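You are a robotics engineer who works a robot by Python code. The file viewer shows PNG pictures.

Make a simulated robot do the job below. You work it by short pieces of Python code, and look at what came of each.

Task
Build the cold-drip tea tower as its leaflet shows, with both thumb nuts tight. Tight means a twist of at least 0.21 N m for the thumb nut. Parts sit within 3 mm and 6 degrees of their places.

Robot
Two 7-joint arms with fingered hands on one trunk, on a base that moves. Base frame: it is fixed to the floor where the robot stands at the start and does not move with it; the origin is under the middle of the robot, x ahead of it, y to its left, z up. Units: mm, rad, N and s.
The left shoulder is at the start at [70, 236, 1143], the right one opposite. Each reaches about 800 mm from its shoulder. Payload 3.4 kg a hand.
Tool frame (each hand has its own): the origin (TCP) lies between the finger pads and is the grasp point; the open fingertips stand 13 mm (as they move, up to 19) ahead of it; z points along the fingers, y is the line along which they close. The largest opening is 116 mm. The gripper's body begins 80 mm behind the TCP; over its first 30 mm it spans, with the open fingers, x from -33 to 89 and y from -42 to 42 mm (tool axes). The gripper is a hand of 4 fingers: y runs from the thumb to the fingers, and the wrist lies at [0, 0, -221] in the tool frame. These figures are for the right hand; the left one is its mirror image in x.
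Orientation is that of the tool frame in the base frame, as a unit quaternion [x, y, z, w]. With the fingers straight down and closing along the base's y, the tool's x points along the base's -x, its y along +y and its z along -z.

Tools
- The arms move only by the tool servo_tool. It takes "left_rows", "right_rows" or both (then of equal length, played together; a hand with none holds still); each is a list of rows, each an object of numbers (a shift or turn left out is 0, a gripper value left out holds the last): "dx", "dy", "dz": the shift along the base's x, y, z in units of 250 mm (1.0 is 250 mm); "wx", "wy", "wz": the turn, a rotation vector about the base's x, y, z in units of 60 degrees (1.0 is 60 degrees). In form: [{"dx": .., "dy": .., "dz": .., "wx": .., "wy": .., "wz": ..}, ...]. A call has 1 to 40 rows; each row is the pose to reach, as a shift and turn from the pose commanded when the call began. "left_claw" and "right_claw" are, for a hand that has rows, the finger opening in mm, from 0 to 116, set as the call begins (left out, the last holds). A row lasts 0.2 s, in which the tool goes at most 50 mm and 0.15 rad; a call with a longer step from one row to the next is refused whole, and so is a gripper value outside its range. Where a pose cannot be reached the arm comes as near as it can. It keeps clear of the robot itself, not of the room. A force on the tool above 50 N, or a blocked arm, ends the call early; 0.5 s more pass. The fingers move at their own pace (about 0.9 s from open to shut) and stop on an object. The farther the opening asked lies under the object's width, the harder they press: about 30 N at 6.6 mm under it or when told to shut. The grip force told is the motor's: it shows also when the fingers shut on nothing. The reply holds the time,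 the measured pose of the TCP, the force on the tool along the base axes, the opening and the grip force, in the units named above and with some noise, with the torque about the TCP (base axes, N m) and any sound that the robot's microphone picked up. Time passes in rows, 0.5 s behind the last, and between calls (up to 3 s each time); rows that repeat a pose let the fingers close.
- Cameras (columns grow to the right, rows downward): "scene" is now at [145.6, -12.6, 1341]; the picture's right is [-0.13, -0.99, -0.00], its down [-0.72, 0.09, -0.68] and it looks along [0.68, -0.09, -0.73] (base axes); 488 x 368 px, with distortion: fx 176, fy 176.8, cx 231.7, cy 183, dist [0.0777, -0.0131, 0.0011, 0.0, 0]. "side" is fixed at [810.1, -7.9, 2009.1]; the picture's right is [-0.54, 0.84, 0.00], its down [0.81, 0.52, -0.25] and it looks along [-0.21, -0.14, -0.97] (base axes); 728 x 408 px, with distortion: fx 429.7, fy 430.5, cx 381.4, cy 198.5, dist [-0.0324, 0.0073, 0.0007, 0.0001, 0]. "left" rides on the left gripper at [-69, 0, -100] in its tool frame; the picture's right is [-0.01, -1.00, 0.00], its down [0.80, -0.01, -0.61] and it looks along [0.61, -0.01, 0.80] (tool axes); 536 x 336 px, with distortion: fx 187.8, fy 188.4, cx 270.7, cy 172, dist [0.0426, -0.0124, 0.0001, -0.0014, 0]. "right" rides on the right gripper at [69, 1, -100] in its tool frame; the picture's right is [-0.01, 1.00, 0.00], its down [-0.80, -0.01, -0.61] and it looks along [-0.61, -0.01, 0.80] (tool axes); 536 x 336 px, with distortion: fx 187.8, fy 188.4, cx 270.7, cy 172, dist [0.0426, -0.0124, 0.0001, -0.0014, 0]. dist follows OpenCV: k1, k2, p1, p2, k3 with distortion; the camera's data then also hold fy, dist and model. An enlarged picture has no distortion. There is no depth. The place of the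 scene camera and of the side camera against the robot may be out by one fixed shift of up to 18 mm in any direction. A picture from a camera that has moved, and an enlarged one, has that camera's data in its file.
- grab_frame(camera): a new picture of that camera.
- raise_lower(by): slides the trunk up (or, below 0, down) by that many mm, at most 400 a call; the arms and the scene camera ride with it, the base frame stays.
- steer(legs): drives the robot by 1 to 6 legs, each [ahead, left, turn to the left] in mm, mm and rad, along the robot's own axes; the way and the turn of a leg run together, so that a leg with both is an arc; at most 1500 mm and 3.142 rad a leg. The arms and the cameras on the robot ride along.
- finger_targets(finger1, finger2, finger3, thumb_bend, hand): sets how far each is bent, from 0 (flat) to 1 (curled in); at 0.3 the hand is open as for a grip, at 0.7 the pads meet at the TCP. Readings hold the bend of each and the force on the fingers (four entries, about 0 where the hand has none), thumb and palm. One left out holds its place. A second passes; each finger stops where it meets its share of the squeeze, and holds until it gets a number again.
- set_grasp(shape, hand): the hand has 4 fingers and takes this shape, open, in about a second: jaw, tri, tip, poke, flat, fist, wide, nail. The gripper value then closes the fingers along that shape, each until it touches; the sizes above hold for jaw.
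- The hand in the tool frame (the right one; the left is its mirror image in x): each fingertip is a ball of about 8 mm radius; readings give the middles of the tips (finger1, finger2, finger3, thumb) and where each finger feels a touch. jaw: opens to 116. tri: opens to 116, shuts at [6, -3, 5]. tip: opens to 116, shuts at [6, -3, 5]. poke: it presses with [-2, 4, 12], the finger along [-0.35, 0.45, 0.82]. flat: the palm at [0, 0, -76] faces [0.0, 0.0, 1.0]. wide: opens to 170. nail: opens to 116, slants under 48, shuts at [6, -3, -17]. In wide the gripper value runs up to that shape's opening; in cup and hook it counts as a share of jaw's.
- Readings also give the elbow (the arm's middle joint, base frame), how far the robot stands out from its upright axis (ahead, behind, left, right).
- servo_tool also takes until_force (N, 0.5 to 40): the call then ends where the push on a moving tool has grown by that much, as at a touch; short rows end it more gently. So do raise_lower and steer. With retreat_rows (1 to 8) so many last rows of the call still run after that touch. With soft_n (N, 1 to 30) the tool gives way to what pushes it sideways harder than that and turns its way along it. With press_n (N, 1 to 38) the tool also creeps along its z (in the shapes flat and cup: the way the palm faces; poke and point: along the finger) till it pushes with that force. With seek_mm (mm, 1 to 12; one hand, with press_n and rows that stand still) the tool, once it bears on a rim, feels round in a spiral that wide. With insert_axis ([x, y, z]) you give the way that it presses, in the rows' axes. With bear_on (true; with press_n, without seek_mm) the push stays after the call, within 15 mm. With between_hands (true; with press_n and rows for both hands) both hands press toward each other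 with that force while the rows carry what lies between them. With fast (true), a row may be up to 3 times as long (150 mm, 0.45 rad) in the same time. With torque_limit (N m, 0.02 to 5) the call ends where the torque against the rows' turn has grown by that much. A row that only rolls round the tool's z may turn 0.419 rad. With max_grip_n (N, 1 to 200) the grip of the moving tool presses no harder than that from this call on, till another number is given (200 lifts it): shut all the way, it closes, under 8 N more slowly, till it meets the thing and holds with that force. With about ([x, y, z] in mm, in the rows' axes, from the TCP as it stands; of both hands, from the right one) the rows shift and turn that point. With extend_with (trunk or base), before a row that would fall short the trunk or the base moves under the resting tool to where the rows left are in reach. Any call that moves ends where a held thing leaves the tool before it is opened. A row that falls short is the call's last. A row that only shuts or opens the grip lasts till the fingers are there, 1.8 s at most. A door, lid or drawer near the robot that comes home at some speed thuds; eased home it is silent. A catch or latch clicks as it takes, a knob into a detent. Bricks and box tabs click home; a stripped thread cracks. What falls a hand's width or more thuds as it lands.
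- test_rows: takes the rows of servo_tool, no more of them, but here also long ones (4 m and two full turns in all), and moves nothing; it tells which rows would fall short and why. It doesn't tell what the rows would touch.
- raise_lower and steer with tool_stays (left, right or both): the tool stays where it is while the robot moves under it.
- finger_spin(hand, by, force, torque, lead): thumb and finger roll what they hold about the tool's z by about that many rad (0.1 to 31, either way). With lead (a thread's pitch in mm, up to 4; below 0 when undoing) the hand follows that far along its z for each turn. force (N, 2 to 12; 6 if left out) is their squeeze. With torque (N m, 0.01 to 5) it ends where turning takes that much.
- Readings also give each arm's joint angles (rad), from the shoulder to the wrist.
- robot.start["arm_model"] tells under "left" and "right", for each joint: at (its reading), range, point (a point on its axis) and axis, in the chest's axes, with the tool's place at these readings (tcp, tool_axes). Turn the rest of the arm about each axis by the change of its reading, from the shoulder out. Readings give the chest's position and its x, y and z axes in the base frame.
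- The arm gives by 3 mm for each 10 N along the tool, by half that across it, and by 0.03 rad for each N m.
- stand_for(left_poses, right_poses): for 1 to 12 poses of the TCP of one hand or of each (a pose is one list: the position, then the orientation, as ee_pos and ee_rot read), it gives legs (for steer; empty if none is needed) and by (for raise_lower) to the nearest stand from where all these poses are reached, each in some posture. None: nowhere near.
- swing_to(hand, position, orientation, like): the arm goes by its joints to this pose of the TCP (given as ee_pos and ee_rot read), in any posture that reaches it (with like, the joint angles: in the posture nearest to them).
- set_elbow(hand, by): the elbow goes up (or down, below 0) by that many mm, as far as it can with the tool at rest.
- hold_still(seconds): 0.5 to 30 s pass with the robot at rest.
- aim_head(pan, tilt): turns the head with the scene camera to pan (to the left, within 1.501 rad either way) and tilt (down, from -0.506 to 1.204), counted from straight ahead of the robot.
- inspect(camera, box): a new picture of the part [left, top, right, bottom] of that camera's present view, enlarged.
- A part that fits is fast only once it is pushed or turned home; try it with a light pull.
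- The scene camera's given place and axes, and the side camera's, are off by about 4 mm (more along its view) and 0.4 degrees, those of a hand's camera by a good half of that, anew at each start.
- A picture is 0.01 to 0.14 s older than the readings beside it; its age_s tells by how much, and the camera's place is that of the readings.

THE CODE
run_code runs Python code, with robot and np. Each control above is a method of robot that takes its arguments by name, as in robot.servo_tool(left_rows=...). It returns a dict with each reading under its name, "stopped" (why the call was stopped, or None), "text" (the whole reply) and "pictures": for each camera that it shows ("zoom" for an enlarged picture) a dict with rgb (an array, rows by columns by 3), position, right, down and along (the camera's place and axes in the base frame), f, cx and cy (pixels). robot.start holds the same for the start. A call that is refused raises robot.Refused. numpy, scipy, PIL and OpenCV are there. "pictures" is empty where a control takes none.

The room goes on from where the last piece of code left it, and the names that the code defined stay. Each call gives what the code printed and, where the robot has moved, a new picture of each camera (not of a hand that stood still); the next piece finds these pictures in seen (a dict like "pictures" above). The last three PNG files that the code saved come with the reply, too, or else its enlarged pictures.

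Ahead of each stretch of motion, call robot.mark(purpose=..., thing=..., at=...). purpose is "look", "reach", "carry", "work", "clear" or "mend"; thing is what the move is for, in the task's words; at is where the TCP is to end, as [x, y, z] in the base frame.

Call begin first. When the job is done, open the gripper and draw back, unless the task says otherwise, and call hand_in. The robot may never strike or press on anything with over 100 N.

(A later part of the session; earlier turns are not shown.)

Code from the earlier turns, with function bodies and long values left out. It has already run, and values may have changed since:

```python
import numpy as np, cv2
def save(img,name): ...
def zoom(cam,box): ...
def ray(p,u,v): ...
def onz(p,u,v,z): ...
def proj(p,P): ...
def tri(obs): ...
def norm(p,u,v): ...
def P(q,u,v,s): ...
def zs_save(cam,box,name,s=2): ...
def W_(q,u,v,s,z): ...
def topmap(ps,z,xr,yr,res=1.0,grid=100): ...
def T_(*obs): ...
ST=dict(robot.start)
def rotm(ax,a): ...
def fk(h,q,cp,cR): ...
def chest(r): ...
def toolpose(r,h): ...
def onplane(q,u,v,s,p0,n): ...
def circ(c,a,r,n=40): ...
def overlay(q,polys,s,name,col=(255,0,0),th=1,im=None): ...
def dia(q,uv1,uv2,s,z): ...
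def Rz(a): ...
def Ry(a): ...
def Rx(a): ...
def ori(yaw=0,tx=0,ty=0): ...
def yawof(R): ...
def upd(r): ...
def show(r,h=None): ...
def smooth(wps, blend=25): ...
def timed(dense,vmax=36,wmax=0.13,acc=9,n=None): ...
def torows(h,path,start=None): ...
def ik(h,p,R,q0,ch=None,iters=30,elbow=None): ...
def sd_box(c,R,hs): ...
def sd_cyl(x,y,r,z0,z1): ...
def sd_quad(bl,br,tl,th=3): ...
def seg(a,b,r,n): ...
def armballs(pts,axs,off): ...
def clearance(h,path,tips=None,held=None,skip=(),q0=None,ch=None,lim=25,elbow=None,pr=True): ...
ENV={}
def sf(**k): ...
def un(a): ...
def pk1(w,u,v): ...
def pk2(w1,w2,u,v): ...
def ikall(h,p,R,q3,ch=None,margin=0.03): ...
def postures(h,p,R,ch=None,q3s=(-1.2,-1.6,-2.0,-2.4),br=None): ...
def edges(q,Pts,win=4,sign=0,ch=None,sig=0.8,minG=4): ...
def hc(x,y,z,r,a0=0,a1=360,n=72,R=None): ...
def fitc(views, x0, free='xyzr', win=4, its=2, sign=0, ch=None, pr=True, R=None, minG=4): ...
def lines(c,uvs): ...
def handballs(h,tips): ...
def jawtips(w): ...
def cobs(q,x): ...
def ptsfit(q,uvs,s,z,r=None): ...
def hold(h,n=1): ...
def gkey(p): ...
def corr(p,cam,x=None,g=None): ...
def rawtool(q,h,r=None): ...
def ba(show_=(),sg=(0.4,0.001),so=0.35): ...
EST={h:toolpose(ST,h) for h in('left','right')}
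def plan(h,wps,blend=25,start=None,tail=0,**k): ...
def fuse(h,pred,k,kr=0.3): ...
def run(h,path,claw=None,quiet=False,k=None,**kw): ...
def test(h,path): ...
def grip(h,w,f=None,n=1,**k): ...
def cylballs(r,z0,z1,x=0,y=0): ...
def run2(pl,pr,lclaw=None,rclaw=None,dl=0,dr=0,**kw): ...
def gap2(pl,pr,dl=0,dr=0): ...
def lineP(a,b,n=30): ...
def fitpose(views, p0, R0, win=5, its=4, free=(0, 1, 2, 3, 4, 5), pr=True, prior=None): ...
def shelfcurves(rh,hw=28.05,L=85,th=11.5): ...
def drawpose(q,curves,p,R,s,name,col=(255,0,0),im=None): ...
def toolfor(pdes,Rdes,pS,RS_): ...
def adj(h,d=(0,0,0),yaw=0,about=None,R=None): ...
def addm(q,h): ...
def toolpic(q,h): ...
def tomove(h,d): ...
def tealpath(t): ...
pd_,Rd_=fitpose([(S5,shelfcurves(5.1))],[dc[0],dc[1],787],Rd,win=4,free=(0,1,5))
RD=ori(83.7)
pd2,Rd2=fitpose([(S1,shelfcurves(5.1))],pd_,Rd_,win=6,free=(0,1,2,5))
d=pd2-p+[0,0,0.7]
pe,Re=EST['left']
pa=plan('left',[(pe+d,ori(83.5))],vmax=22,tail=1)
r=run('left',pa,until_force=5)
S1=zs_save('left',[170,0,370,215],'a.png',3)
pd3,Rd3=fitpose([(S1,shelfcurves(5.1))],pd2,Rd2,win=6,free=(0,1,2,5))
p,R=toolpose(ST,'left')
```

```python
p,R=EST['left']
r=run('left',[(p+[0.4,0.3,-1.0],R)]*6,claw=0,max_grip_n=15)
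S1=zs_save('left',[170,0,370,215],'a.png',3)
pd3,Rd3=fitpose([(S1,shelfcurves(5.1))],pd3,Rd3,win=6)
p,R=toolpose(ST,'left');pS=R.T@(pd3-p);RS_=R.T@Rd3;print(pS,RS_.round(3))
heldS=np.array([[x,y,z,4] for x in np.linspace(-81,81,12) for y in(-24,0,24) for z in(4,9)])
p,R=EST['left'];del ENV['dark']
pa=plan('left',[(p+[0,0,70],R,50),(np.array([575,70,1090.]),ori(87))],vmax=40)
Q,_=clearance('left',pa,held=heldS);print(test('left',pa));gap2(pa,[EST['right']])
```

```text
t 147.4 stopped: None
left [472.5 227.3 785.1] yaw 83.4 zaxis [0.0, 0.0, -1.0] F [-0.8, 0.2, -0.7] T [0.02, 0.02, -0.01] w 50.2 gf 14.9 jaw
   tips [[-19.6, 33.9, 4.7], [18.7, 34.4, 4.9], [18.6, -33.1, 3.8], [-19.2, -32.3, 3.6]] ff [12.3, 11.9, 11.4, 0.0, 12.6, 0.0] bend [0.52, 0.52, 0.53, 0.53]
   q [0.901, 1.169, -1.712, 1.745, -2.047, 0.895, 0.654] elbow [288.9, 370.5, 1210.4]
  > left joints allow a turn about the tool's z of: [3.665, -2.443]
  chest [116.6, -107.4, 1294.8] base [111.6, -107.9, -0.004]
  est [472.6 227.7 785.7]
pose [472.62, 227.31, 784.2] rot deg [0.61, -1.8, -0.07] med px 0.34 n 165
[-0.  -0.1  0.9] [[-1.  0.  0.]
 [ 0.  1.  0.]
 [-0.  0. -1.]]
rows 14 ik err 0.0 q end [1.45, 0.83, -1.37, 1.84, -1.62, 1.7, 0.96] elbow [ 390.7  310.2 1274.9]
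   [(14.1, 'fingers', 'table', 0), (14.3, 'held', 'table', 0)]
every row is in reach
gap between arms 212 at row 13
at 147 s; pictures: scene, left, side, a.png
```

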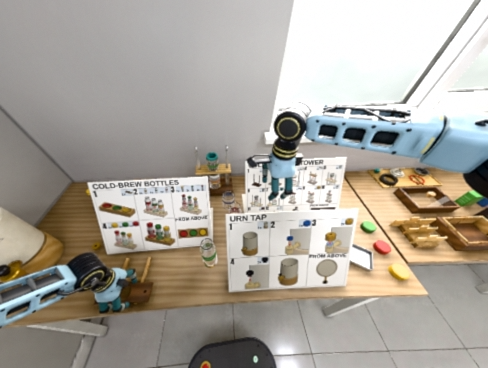

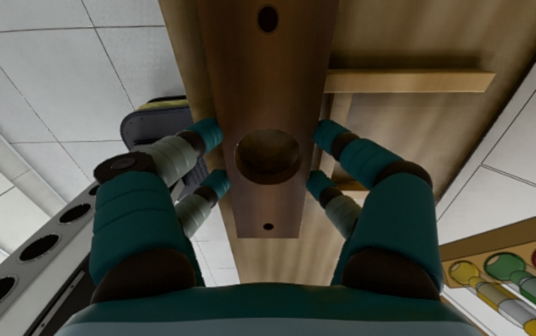

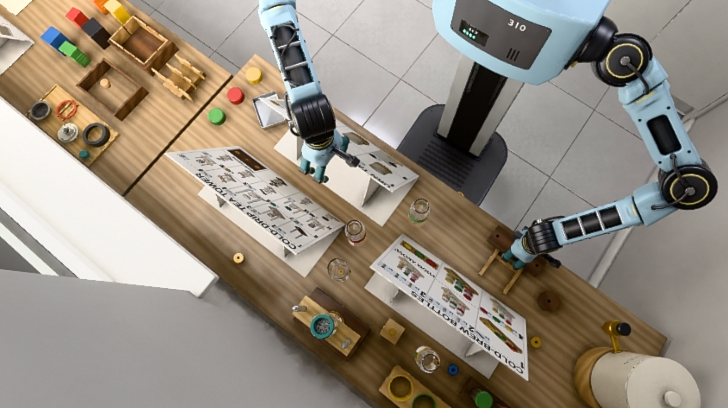

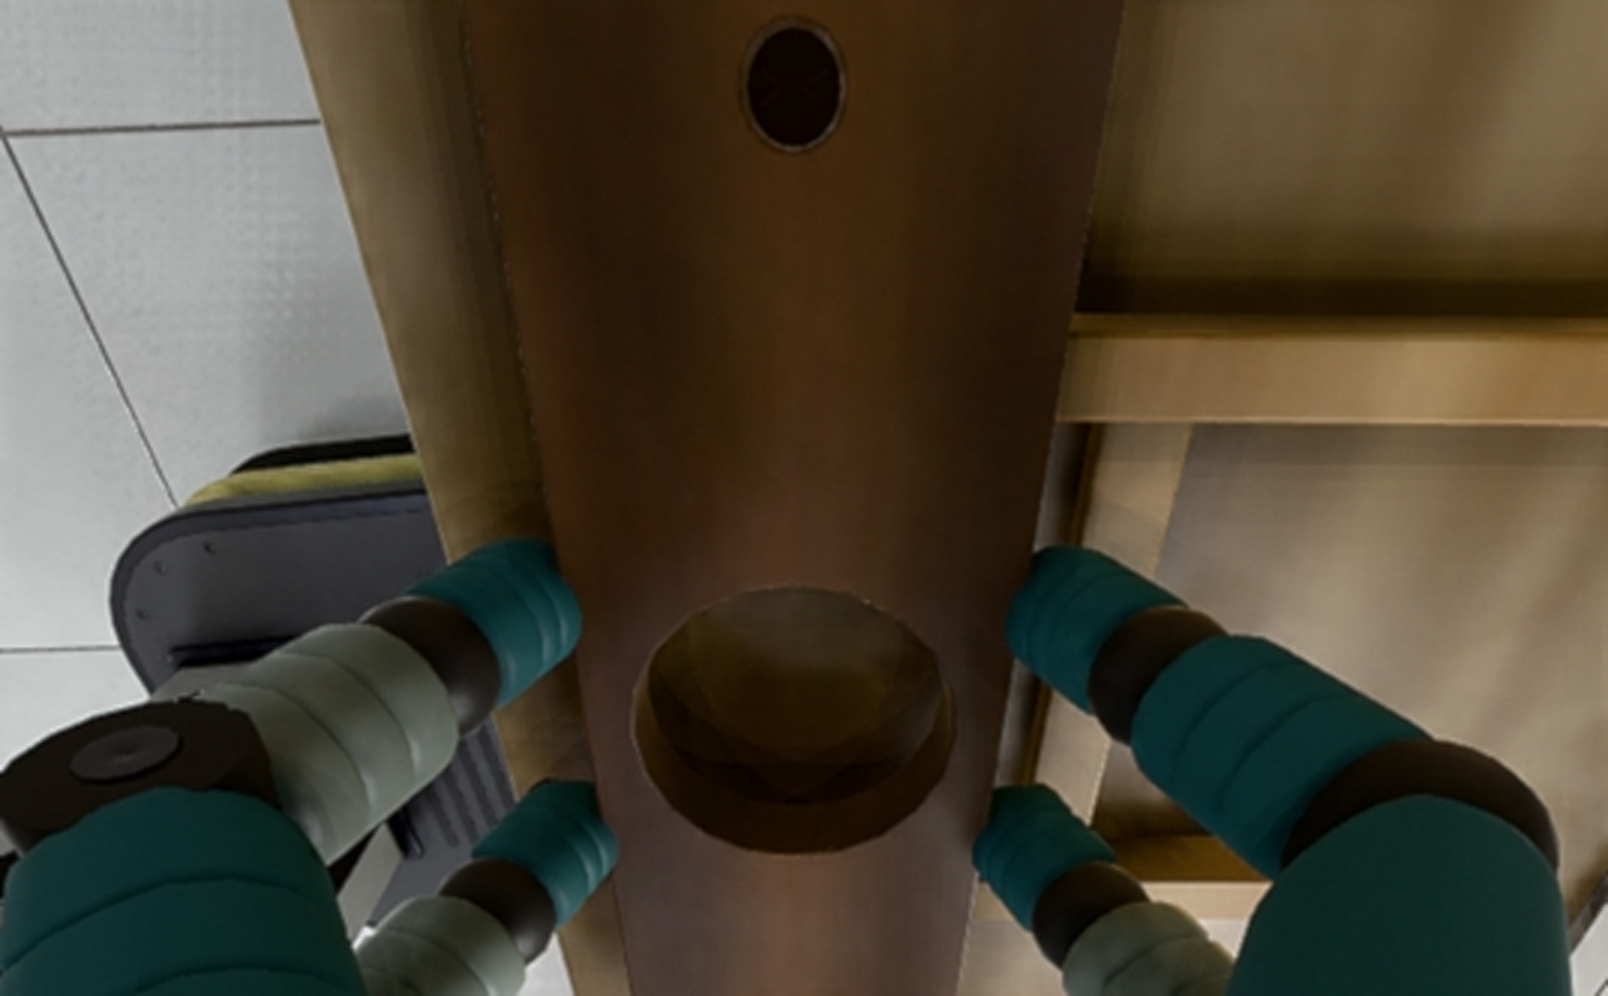

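```python
robot.mark(purpose='carry',thing='dark shelf onto the studs',at=[924.,-107.5,1029.])
r=run('left',pa)
assert r['stopped'] is None and ST['left_gripper opening' if 'left_gripper opening' in ST else [k for k in ST if k.startswith('left') and 'open' in k][0]]>45
r=upd(robot.steer(legs=[[292,0,0.003]]));show(r)
for h in('left','right'): EST[h]=toolpose(ST,h)
S1=zs_save('left',[170,0,370,250],'a.png',3)
p,R=toolpose(ST,'left')
pd3,Rd3=fitpose([(S1,shelfcurves(5.1))],p+R@pS,R@RS_,win=5)
pS=R.T@(pd3-p);RS_=R.T@Rd3;print(pS,np.round(RS_,3).tolist())
drawpose(S1,shelfcurves(5.1),pd3,Rd3,3,'a.png')
```

```text
t 150.7 stopped: None
left [ 575.6   68.8 1092.4] yaw 87.2 zaxis [-0.004, 0.004, -1.0] F [-0.1, 0.3, -0.1] T [0.02, -0.03, 0.01] w 49.7 gf 15.2 jaw
   tips [[-19.0, 33.8, 3.9], [18.7, 34.4, 4.9], [19.0, -31.9, 4.4], [-19.2, -32.3, 3.6]] ff [13.5, 13.2, 13.1, 0.1, 13.7, 0.0] bend [0.52, 0.52, 0.53, 0.53]
   q [1.452, 0.827, -1.361, 1.855, -1.616, 1.714, 0.97] elbow [387.7, 307.9, 1275.1]
  > left joints allow a turn about the tool's z of: [3.84, -1.92]
  chest [118.6, -108.1, 1292.8] base [111.6, -107.9, -0.004]
  est [ 575.1   69.8 1090.4]
Traceback (most recent call last):
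  File "code100", line 3, in <module>
    assert r['stopped'] is None and ST['left_gripper opening' if 'left_gripper opening' in ST else [k for k in ST if k.startswith('left') and 'open' in k][0]]>45
                                                                                                   ~~~~~~~~~~~~~~~~~~~~~~~~~~~~~~~~~~~~~~~~~~~~~~~~~~~~~~~^^^
IndexError: list index out of range
at 151 s; pictures: scene, left, side
```

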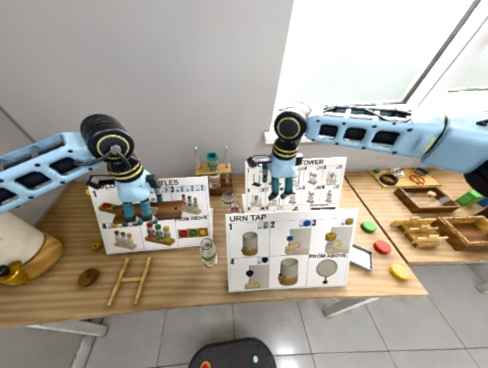

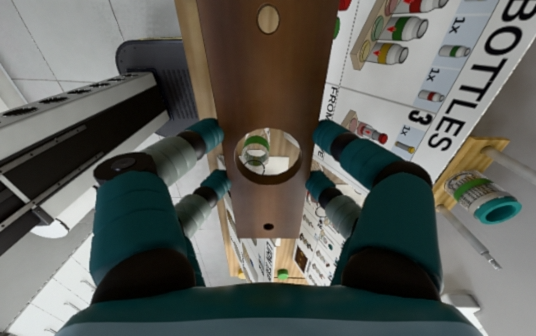

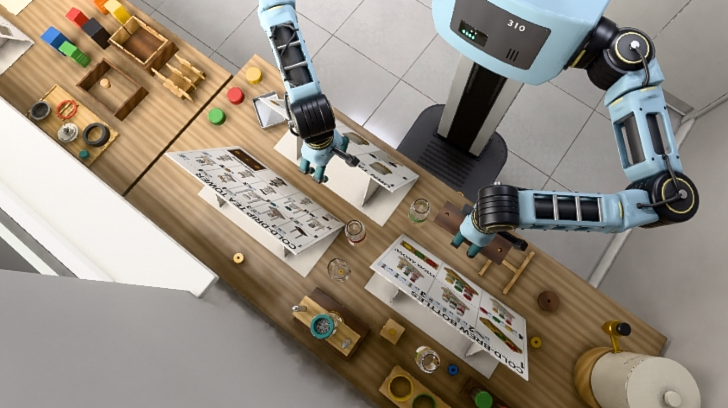

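```python
print(list(ST.keys()))
r=upd(robot.steer(legs=[[292,0,0.0]]));show(r)
for h in('left','right'): EST[h]=toolpose(ST,h)
S1=zs_save('left',[170,0,370,250],'a.png',3)
p,R=toolpose(ST,'left')
pd3,Rd3=fitpose([(S1,shelfcurves(5.1))],p+R@pS,R@RS_,win=5)
pS=R.T@(pd3-p);RS_=R.T@Rd3;print(pS,np.round(RS_,3).tolist())
drawpose(S1,shelfcurves(5.1),pd3,Rd3,3,'a.png')
```

```text
['stopped', 'text', 'time', 'left_ee_pos', 'left_ee_rot', 'left_wrist_force', 'left_torque', 'left_grip_width', 'left_gripper_force', 'left_shape', 'left_bend', 'left_finger forces', 'left_fingertips', 'left_joint angles', 'left_elbow', 'right_ee_pos', 'right_ee_rot', 'right_wrist_force', 'right_torque', 'right_grip_width', 'right_gripper_force', 'right_shape', 'right_bend', 'right_finger forces', 'right_fingertips', 'right_joint angles', 'right_elbow', 'trunk travel left (down, up)', 'robot x, y, heading', 'stands out', 'chest position', 'chest axes', 'head pan, tilt', 'pictures', 'arm_model', "left joints allow a turn about the tool's z of", 'left_mean force', 'left_touch', 'right_mean force', "right joints allow a turn about the tool's z of", 'right_touch', 'stopped in row 8 (right hand)', 'stopped in row 9 (left hand)', 'stopped in row 26 (left hand)', 'stopped in row 10 (left hand)', 'stopped in row 3 (right hand)', 'stopped in row 5 (right hand)']
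t 153.2 stopped: None
left [ 866.4   69.8 1092.4] yaw 87.3 zaxis [0.0, 0.003, -1.0] F [0.0, -0.1, -0.7] T [0.02, 0.01, 0.02] w 49.7 gf 15.6 jaw
   tips [[-19.0, 33.8, 3.9], [18.7, 34.4, 4.9], [19.0, -31.9, 4.4], [-19.2, -32.3, 3.6]] ff [13.5, 13.3, 13.1, 0.0, 13.8, 0.0] bend [0.52, 0.52, 0.53, 0.53]
   q [1.45, 0.831, -1.361, 1.861, -1.618, 1.712, 0.97] elbow [681.3, 310.7, 1271.6]
right [ 903.7 -290.1 1090.8] yaw -89.7 zaxis [0.037, 0.006, -0.999] F [1.0, 0.3, -0.2] T [0.0, 0.03, 0.01] w 52.8 gf 0.1 jaw
   tips [[18.9, 35.8, 4.0], [-19.7, 33.9, 4.0], [-18.9, -34.4, 4.0], [17.9, -34.4, 4.3]] ff [0.0, 0.0, 0.0, 0.0, 0.1, 0.0] bend [0.52, 0.52, 0.53, 0.51]
   q [1.838, 0.757, -1.848, 1.716, 1.721, -1.428, 0.916] elbow [688.3, -512.6, 1343.0]
  chest [408.9, -108.7, 1293.3] base [405.6, -108.7, 0.001]
pose [865.67, 72.52, 1093.44] rot deg [-0.76, 1.41, 0.06] med px 0.20 n 266
[-2.7  0.9 -1. ] [[-1.0, 0.007, -0.0], [0.007, 1.0, 0.006], [0.0, 0.006, -1.0]]
at 153 s; pictures: scene, right, left, side, a.png
```

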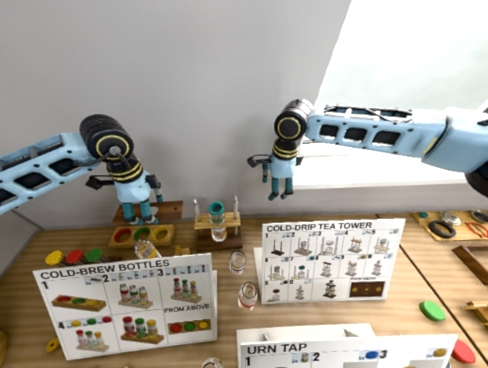

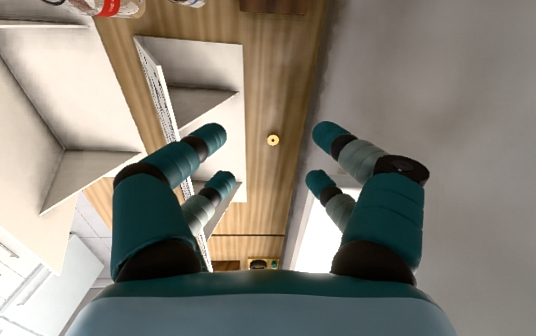

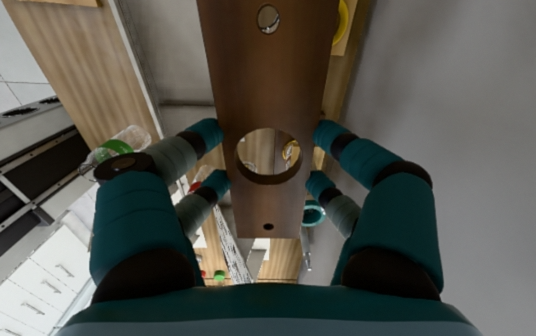

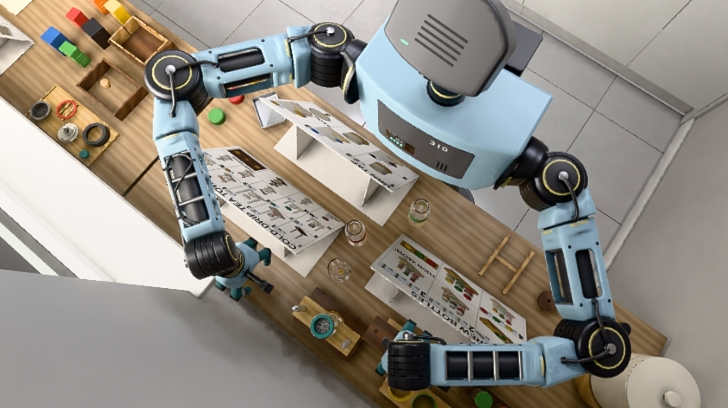

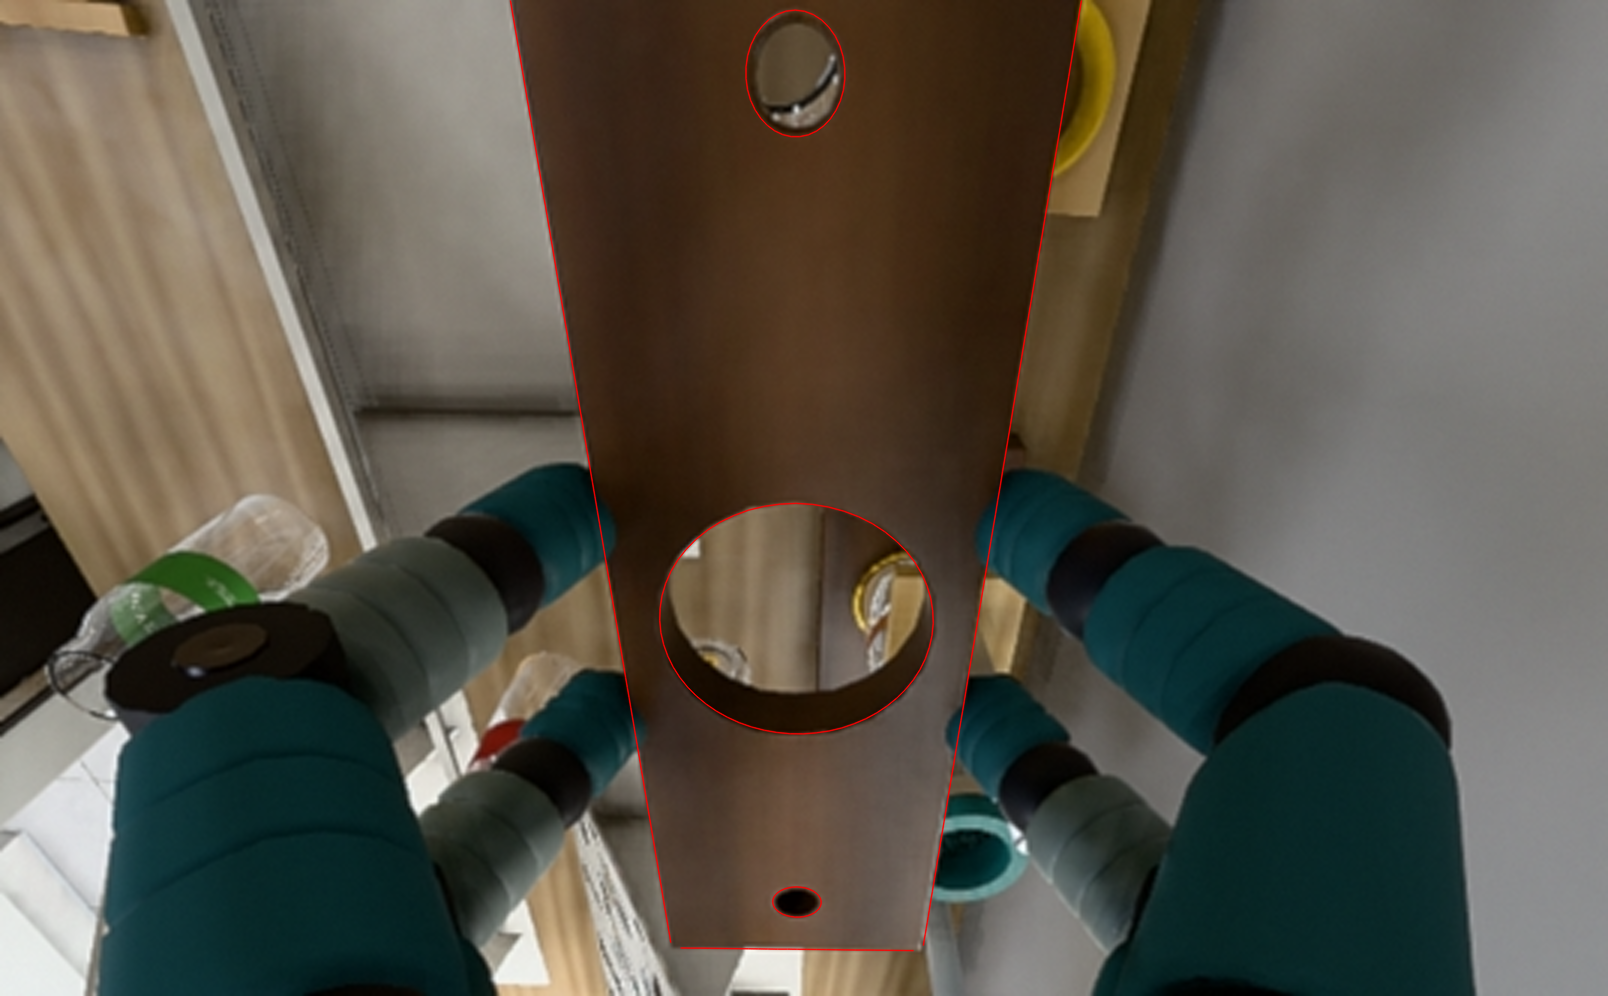

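```python
tp=toolpic(S1,'left')
pS,RS_=fitpose([(tp,shelfcurves(5.1))],pS,RS_,win=5);print(np.round(RS_,3).tolist())
robot.mark(purpose='reach',thing='thumb nut',at=[918.6,-438.,778.])
r=upd(robot.set_grasp(shape='tip',hand='right'));print(r['text'][:1500])
show(r,'right')
S3=zs_save('right',[60,20,480,300],'a.png',3)
S2=zs_save('scene',[235,135,325,215],'b.png',3)
```

```text
pose [-1.45, 1.03, -0.03] rot deg [0.05, 0.08, 0.14] med px 0.22 n 265
[[-1.0, 0.004, -0.002], [0.004, 1.0, 0.007], [0.002, 0.007, -1.0]]
time: 154.1
left_ee_pos: [867.7, 71.1, 1090.4]
left_ee_rot: [-0.69, 0.724, 0.002, 0.001]
left_wrist_force: [0.5, 0.2, -0.6]
left_torque: [-0.03, -0.01, 0.02]
left_grip_width: 49.7
left_gripper_force: 15.3
left_shape: jaw
left_bend: [0.52, 0.52, 0.53, 0.53]
left_finger forces: [13.5, 13.1, 13.0, 0.1, 13.7, 0.0]
left_fingertips: [[-19.0, 33.8, 3.9], [18.7, 34.4, 4.9], [19.0, -31.9, 4.4], [-19.2, -32.3, 3.6]]
left_touch: [[-19.0, 29.5, 3.6], [19.2, 28.6, 5.0], [18.6, -27.1, 5.8], [-19.9, -26.8, 4.3]]
left_joint angles: [1.45, 0.829, -1.361, 1.855, -1.618, 1.712, 0.969]
left_elbow: [682.7, 310.9, 1274.6]
right_ee_pos: [906.3, -289.0, 1089.3]
right_ee_rot: [0.705, 0.709, 0.014, 0.011]
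right_wrist_force: [0.3, 0.5, -0.1]
right_torque: [0.03, 0.0, 0.02]
right_grip_width: 115.1
right_gripper_force: 0.0
right_shape: tip
right_bend: [0.31, 0.3, 0.31, 0.3]
right_finger forces: [0.0, 0.1, 0.0, 0.0, 0.0, 0.1]
right_fingertips: [[19.6, 64.7, 5.3], [-18.7, 64.7, 4.9], [-18.7, -64.8, 5.2], [18.3, -64.8, 4.6]]
right_joint angles: [1.836, 0.756, -1.848, 1.71, 1.723, -1.428, 0.915]
right_elbow: [691.7, -511.7, 1344.5]
trunk travel left (down, up): [-800.0, 140.0]
robot x, y, heading: [405.7, -108.6, 0.001]
stands out: [576.0, 263.0, 488.0, 475.0]
chest position: [410.3, -108.1, 1293.9]
chest axes: [[1.0, -0.001, -0.0034], [0.001, 1.0, -0.0001], [0.0034, 0.0001, 1.0]]
head pan, tilt: [-0.129, 0.817]
t 154.1 stopped: None
right [ 906.3 -289.  1089.3] yaw -89.7 zaxis [0.035, 0.004, -0.999] F [0.3, 0.5, -0.1] T [0.03, 0.0, 0.02] w 115.1 gf 0.0 tip
   tips [[19.6, 64.7, 5.3], [-18.7, 64.7, 4.9], [-18.7, -64.8, 5.2], [18.3, -64.8, 4.6]] ff [0.0, 0.1, 0.0, 0.0, 0.0, 0.1] bend [0.31, 0.3, 0.31, 0.3]
   q [1.836, 0.756, -1.848, 1.71, 1.723, -1.428, 0.915] elbow [691.7, -511.7, 1344.5]
  chest [410.3, -108.1, 1293.9] base [405.7, -108.6, 0.001]
at 154 s; pictures: scene, right, left, side, a.png, b.png
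```

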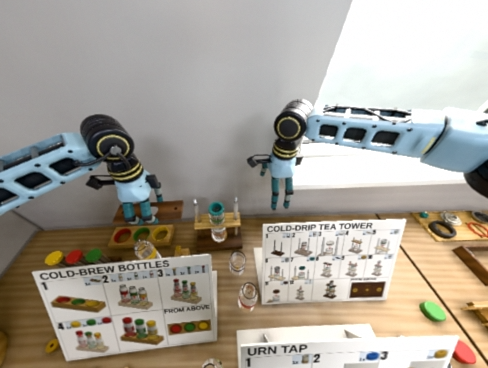

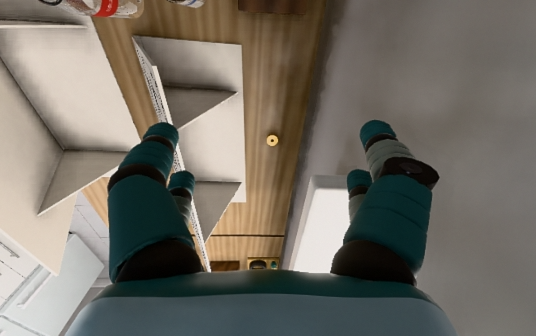

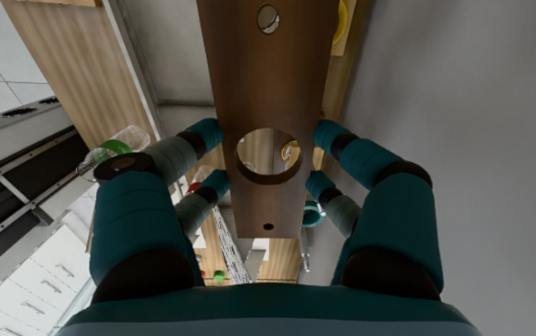

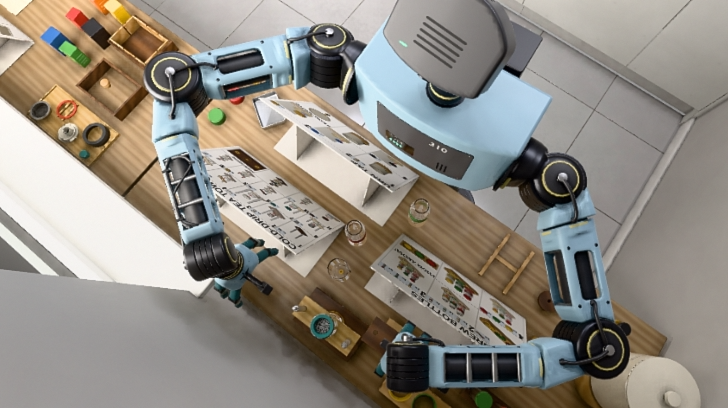

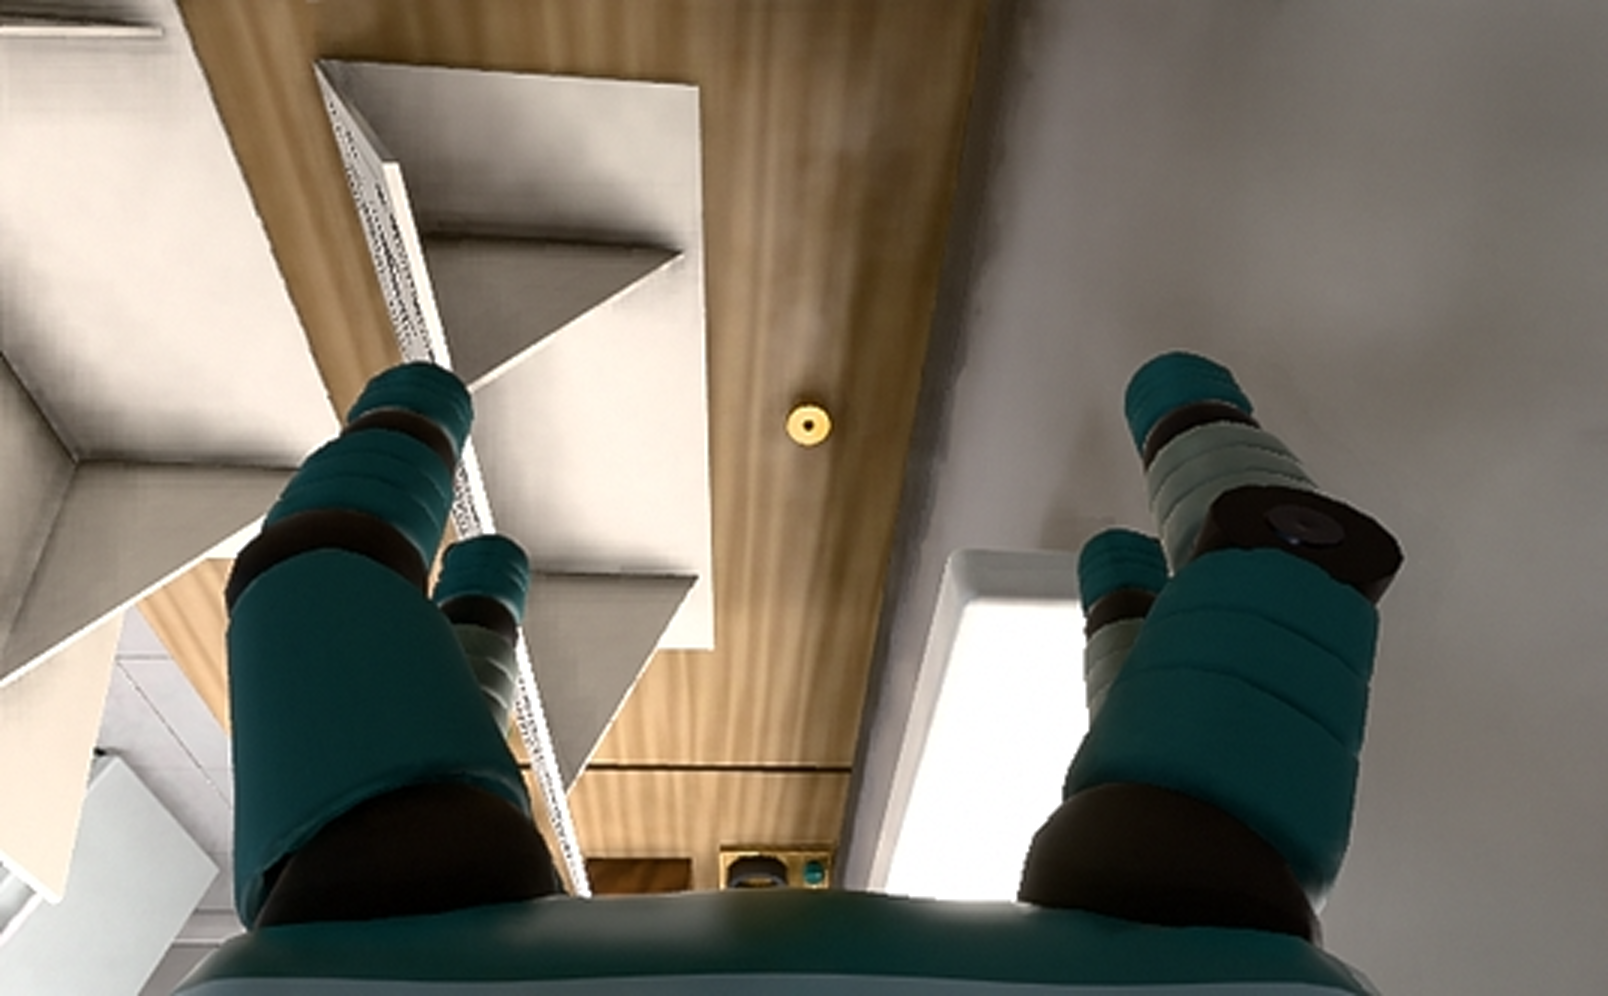

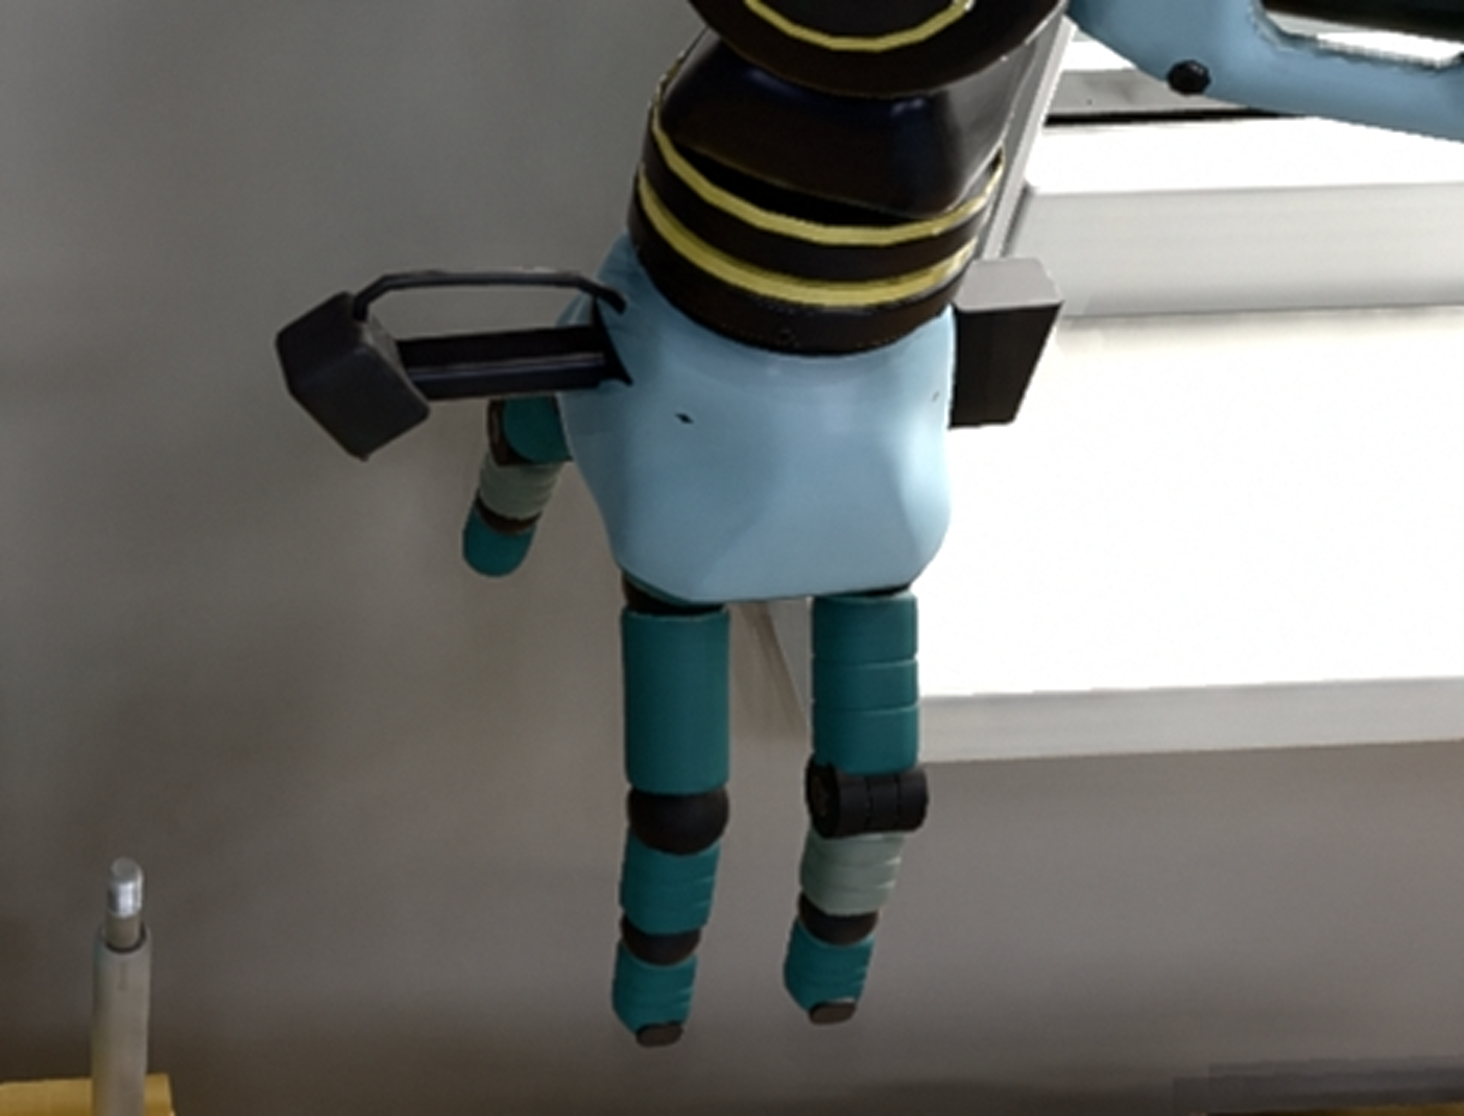

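```python
fuse('right',EST['right'],0.5);fuse('left',EST['left'],0.5)
Rn=ori(-90,0,-3);nR=np.array([918.6,-438.,778.])
pr_=plan('right',[(np.array([916,-300,1060.]),Rn,25),(np.array([916,-310,880.]),Rn,60),(np.array([910,-400,835.]),Rn,25),(nR+[0,-6,0]-Rn[:,2]*42,Rn)],vmax=38,tail=1)
Q,_=clearance('right',pr_,tips=jawtips(116));print(test('right',pr_))
Rs=Rz(87.08)
pt,Rt=toolfor([925.4,-106.4,1063],Rs,pS,RS_)
p,R=EST['left']
pl_=plan('left',[(np.array([pt[0],pt[1],1090.]),Rt,30),(pt,Rt)],vmax=30,tail=1)
Q,_=clearance('left',pl_,held=heldS);print(test('left',pl_))
gap2(pl_,pr_,dl=3)
print(len(pl_),len(pr_))
```

```text
rows 14 ik err 0.0 q end [1.31, 0.8, -2.02, 1.21, 1.59, -0.86, 0.46] elbow [ 676.1 -521.3 1227.2]
   [(7.3, 'wrist', 'sill', 13), (15.6, 'fingers', 'ribsT', 7), (15.9, 'neck', 'sill', 12), (16.6, 'palm', 'sill', 7), (20.5, 'fingers', 'wall', 12), (23.1, 'fingers', 'leafT', 3)]
every row is in reach
rows 11 ik err 0.0 q end [1.47, 0.15, -1.45, 1.2, -1.7, 1.64, 0.99] elbow [ 751.3  139.7 1268.5]
   [(8.8, 'held', 'postR', 9), (9.1, 'held', 'postL', 10)]
every row is in reach
gap between arms 207 at row 6
11 14
at 154 s; pictures: scene, side
```

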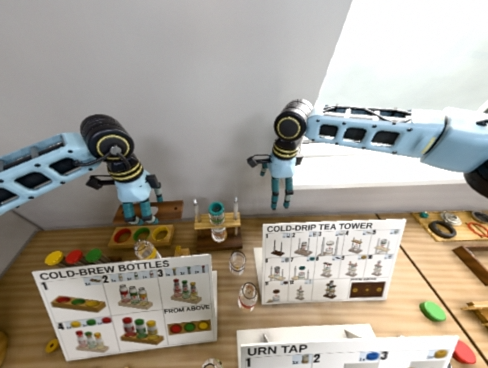

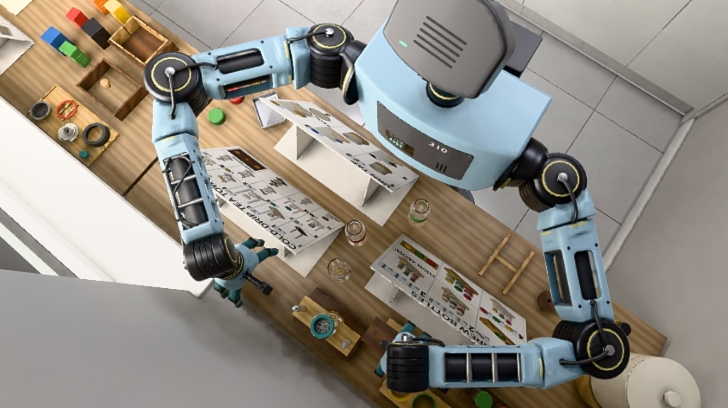

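```python
Rn=ori(-90,0,-3.5)
pr_=plan('right',[(np.array([916,-300,1060.]),Rn,25),(np.array([916,-310,880.]),Rn,60),(np.array([911,-400,835.]),Rn,25),(np.array([913,-440,822.]),Rn)],vmax=38,tail=1)
Q,_=clearance('right',pr_,tips=jawtips(116))
robot.mark(purpose='carry',thing='dark shelf onto the studs',at=[925.,-107.,1029.])
r=run2(pl_,pr_,rclaw=44,dl=2)
S1=zs_save('left',[170,0,370,250],'a.png',3)
S2=zs_save('scene',[180,165,260,230],'b.png',3)
S3=zs_save('right',[150,50,390,230],'c.png',3)
```

```text
rows 14 ik err 0.0 q end [1.32, 0.81, -2.03, 1.26, 1.56, -0.85, 0.5] elbow [ 674.1 -524.5 1230.1]
   [(12.9, 'wrist', 'sill', 13), (15.8, 'fingers', 'ribsT', 8), (16.7, 'palm', 'sill', 7), (20.8, 'neck', 'sill', 12), (23.2, 'fingers', 'leafT', 3), (24.2, 'fingers', 'wall', 13)]
t 158.4 stopped: None
left [ 925.6 -107.2 1063.1] yaw 86.9 zaxis [-0.008, 0.006, -1.0] F [0.2, 0.5, -1.2] T [-0.02, -0.02, 0.01] w 49.5 gf 15.3 jaw
   tips [[-19.6, 34.5, 4.5], [18.7, 34.4, 4.9], [19.0, -31.9, 4.4], [-19.2, -32.3, 3.6]] ff [13.7, 13.9, 13.7, 0.0, 13.9, 0.0] bend [0.52, 0.52, 0.53, 0.53]
   q [1.47, 0.164, -1.44, 1.236, -1.702, 1.651, 1.007] elbow [750.5, 142.2, 1267.3]
right [ 913.2 -438.1  823.4] yaw -90.0 zaxis [0.058, 0.001, -0.998] F [-0.1, 0.0, 0.4] T [0.01, 0.0, -0.02] w 43.2 gf 0.2 tip
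   tips [[19.1, 28.9, 4.8], [-19.3, 30.3, 4.9], [-19.0, -29.7, 5.3], [18.2, -29.9, 4.6]] ff [0.1, 0.0, 0.0, 0.0, 0.1, 0.0] bend [0.55, 0.55, 0.55, 0.55]
   q [1.332, 0.824, -2.032, 1.29, 1.545, -0.864, 0.525] elbow [672.9, -529.2, 1231.2]
  > left joints allow a turn about the tool's z of: [4.014, -1.92]
  > right joints allow a turn about the tool's z of: [2.443, -3.491]
  chest [410.4, -111.2, 1292.8] base [405.7, -108.7, 0.001]
  est [ 926.  -107.6 1063. ] [ 913.1 -439.1  822.7]
at 158 s; pictures: scene, right, left, side, a.png, b.png, c.png
```

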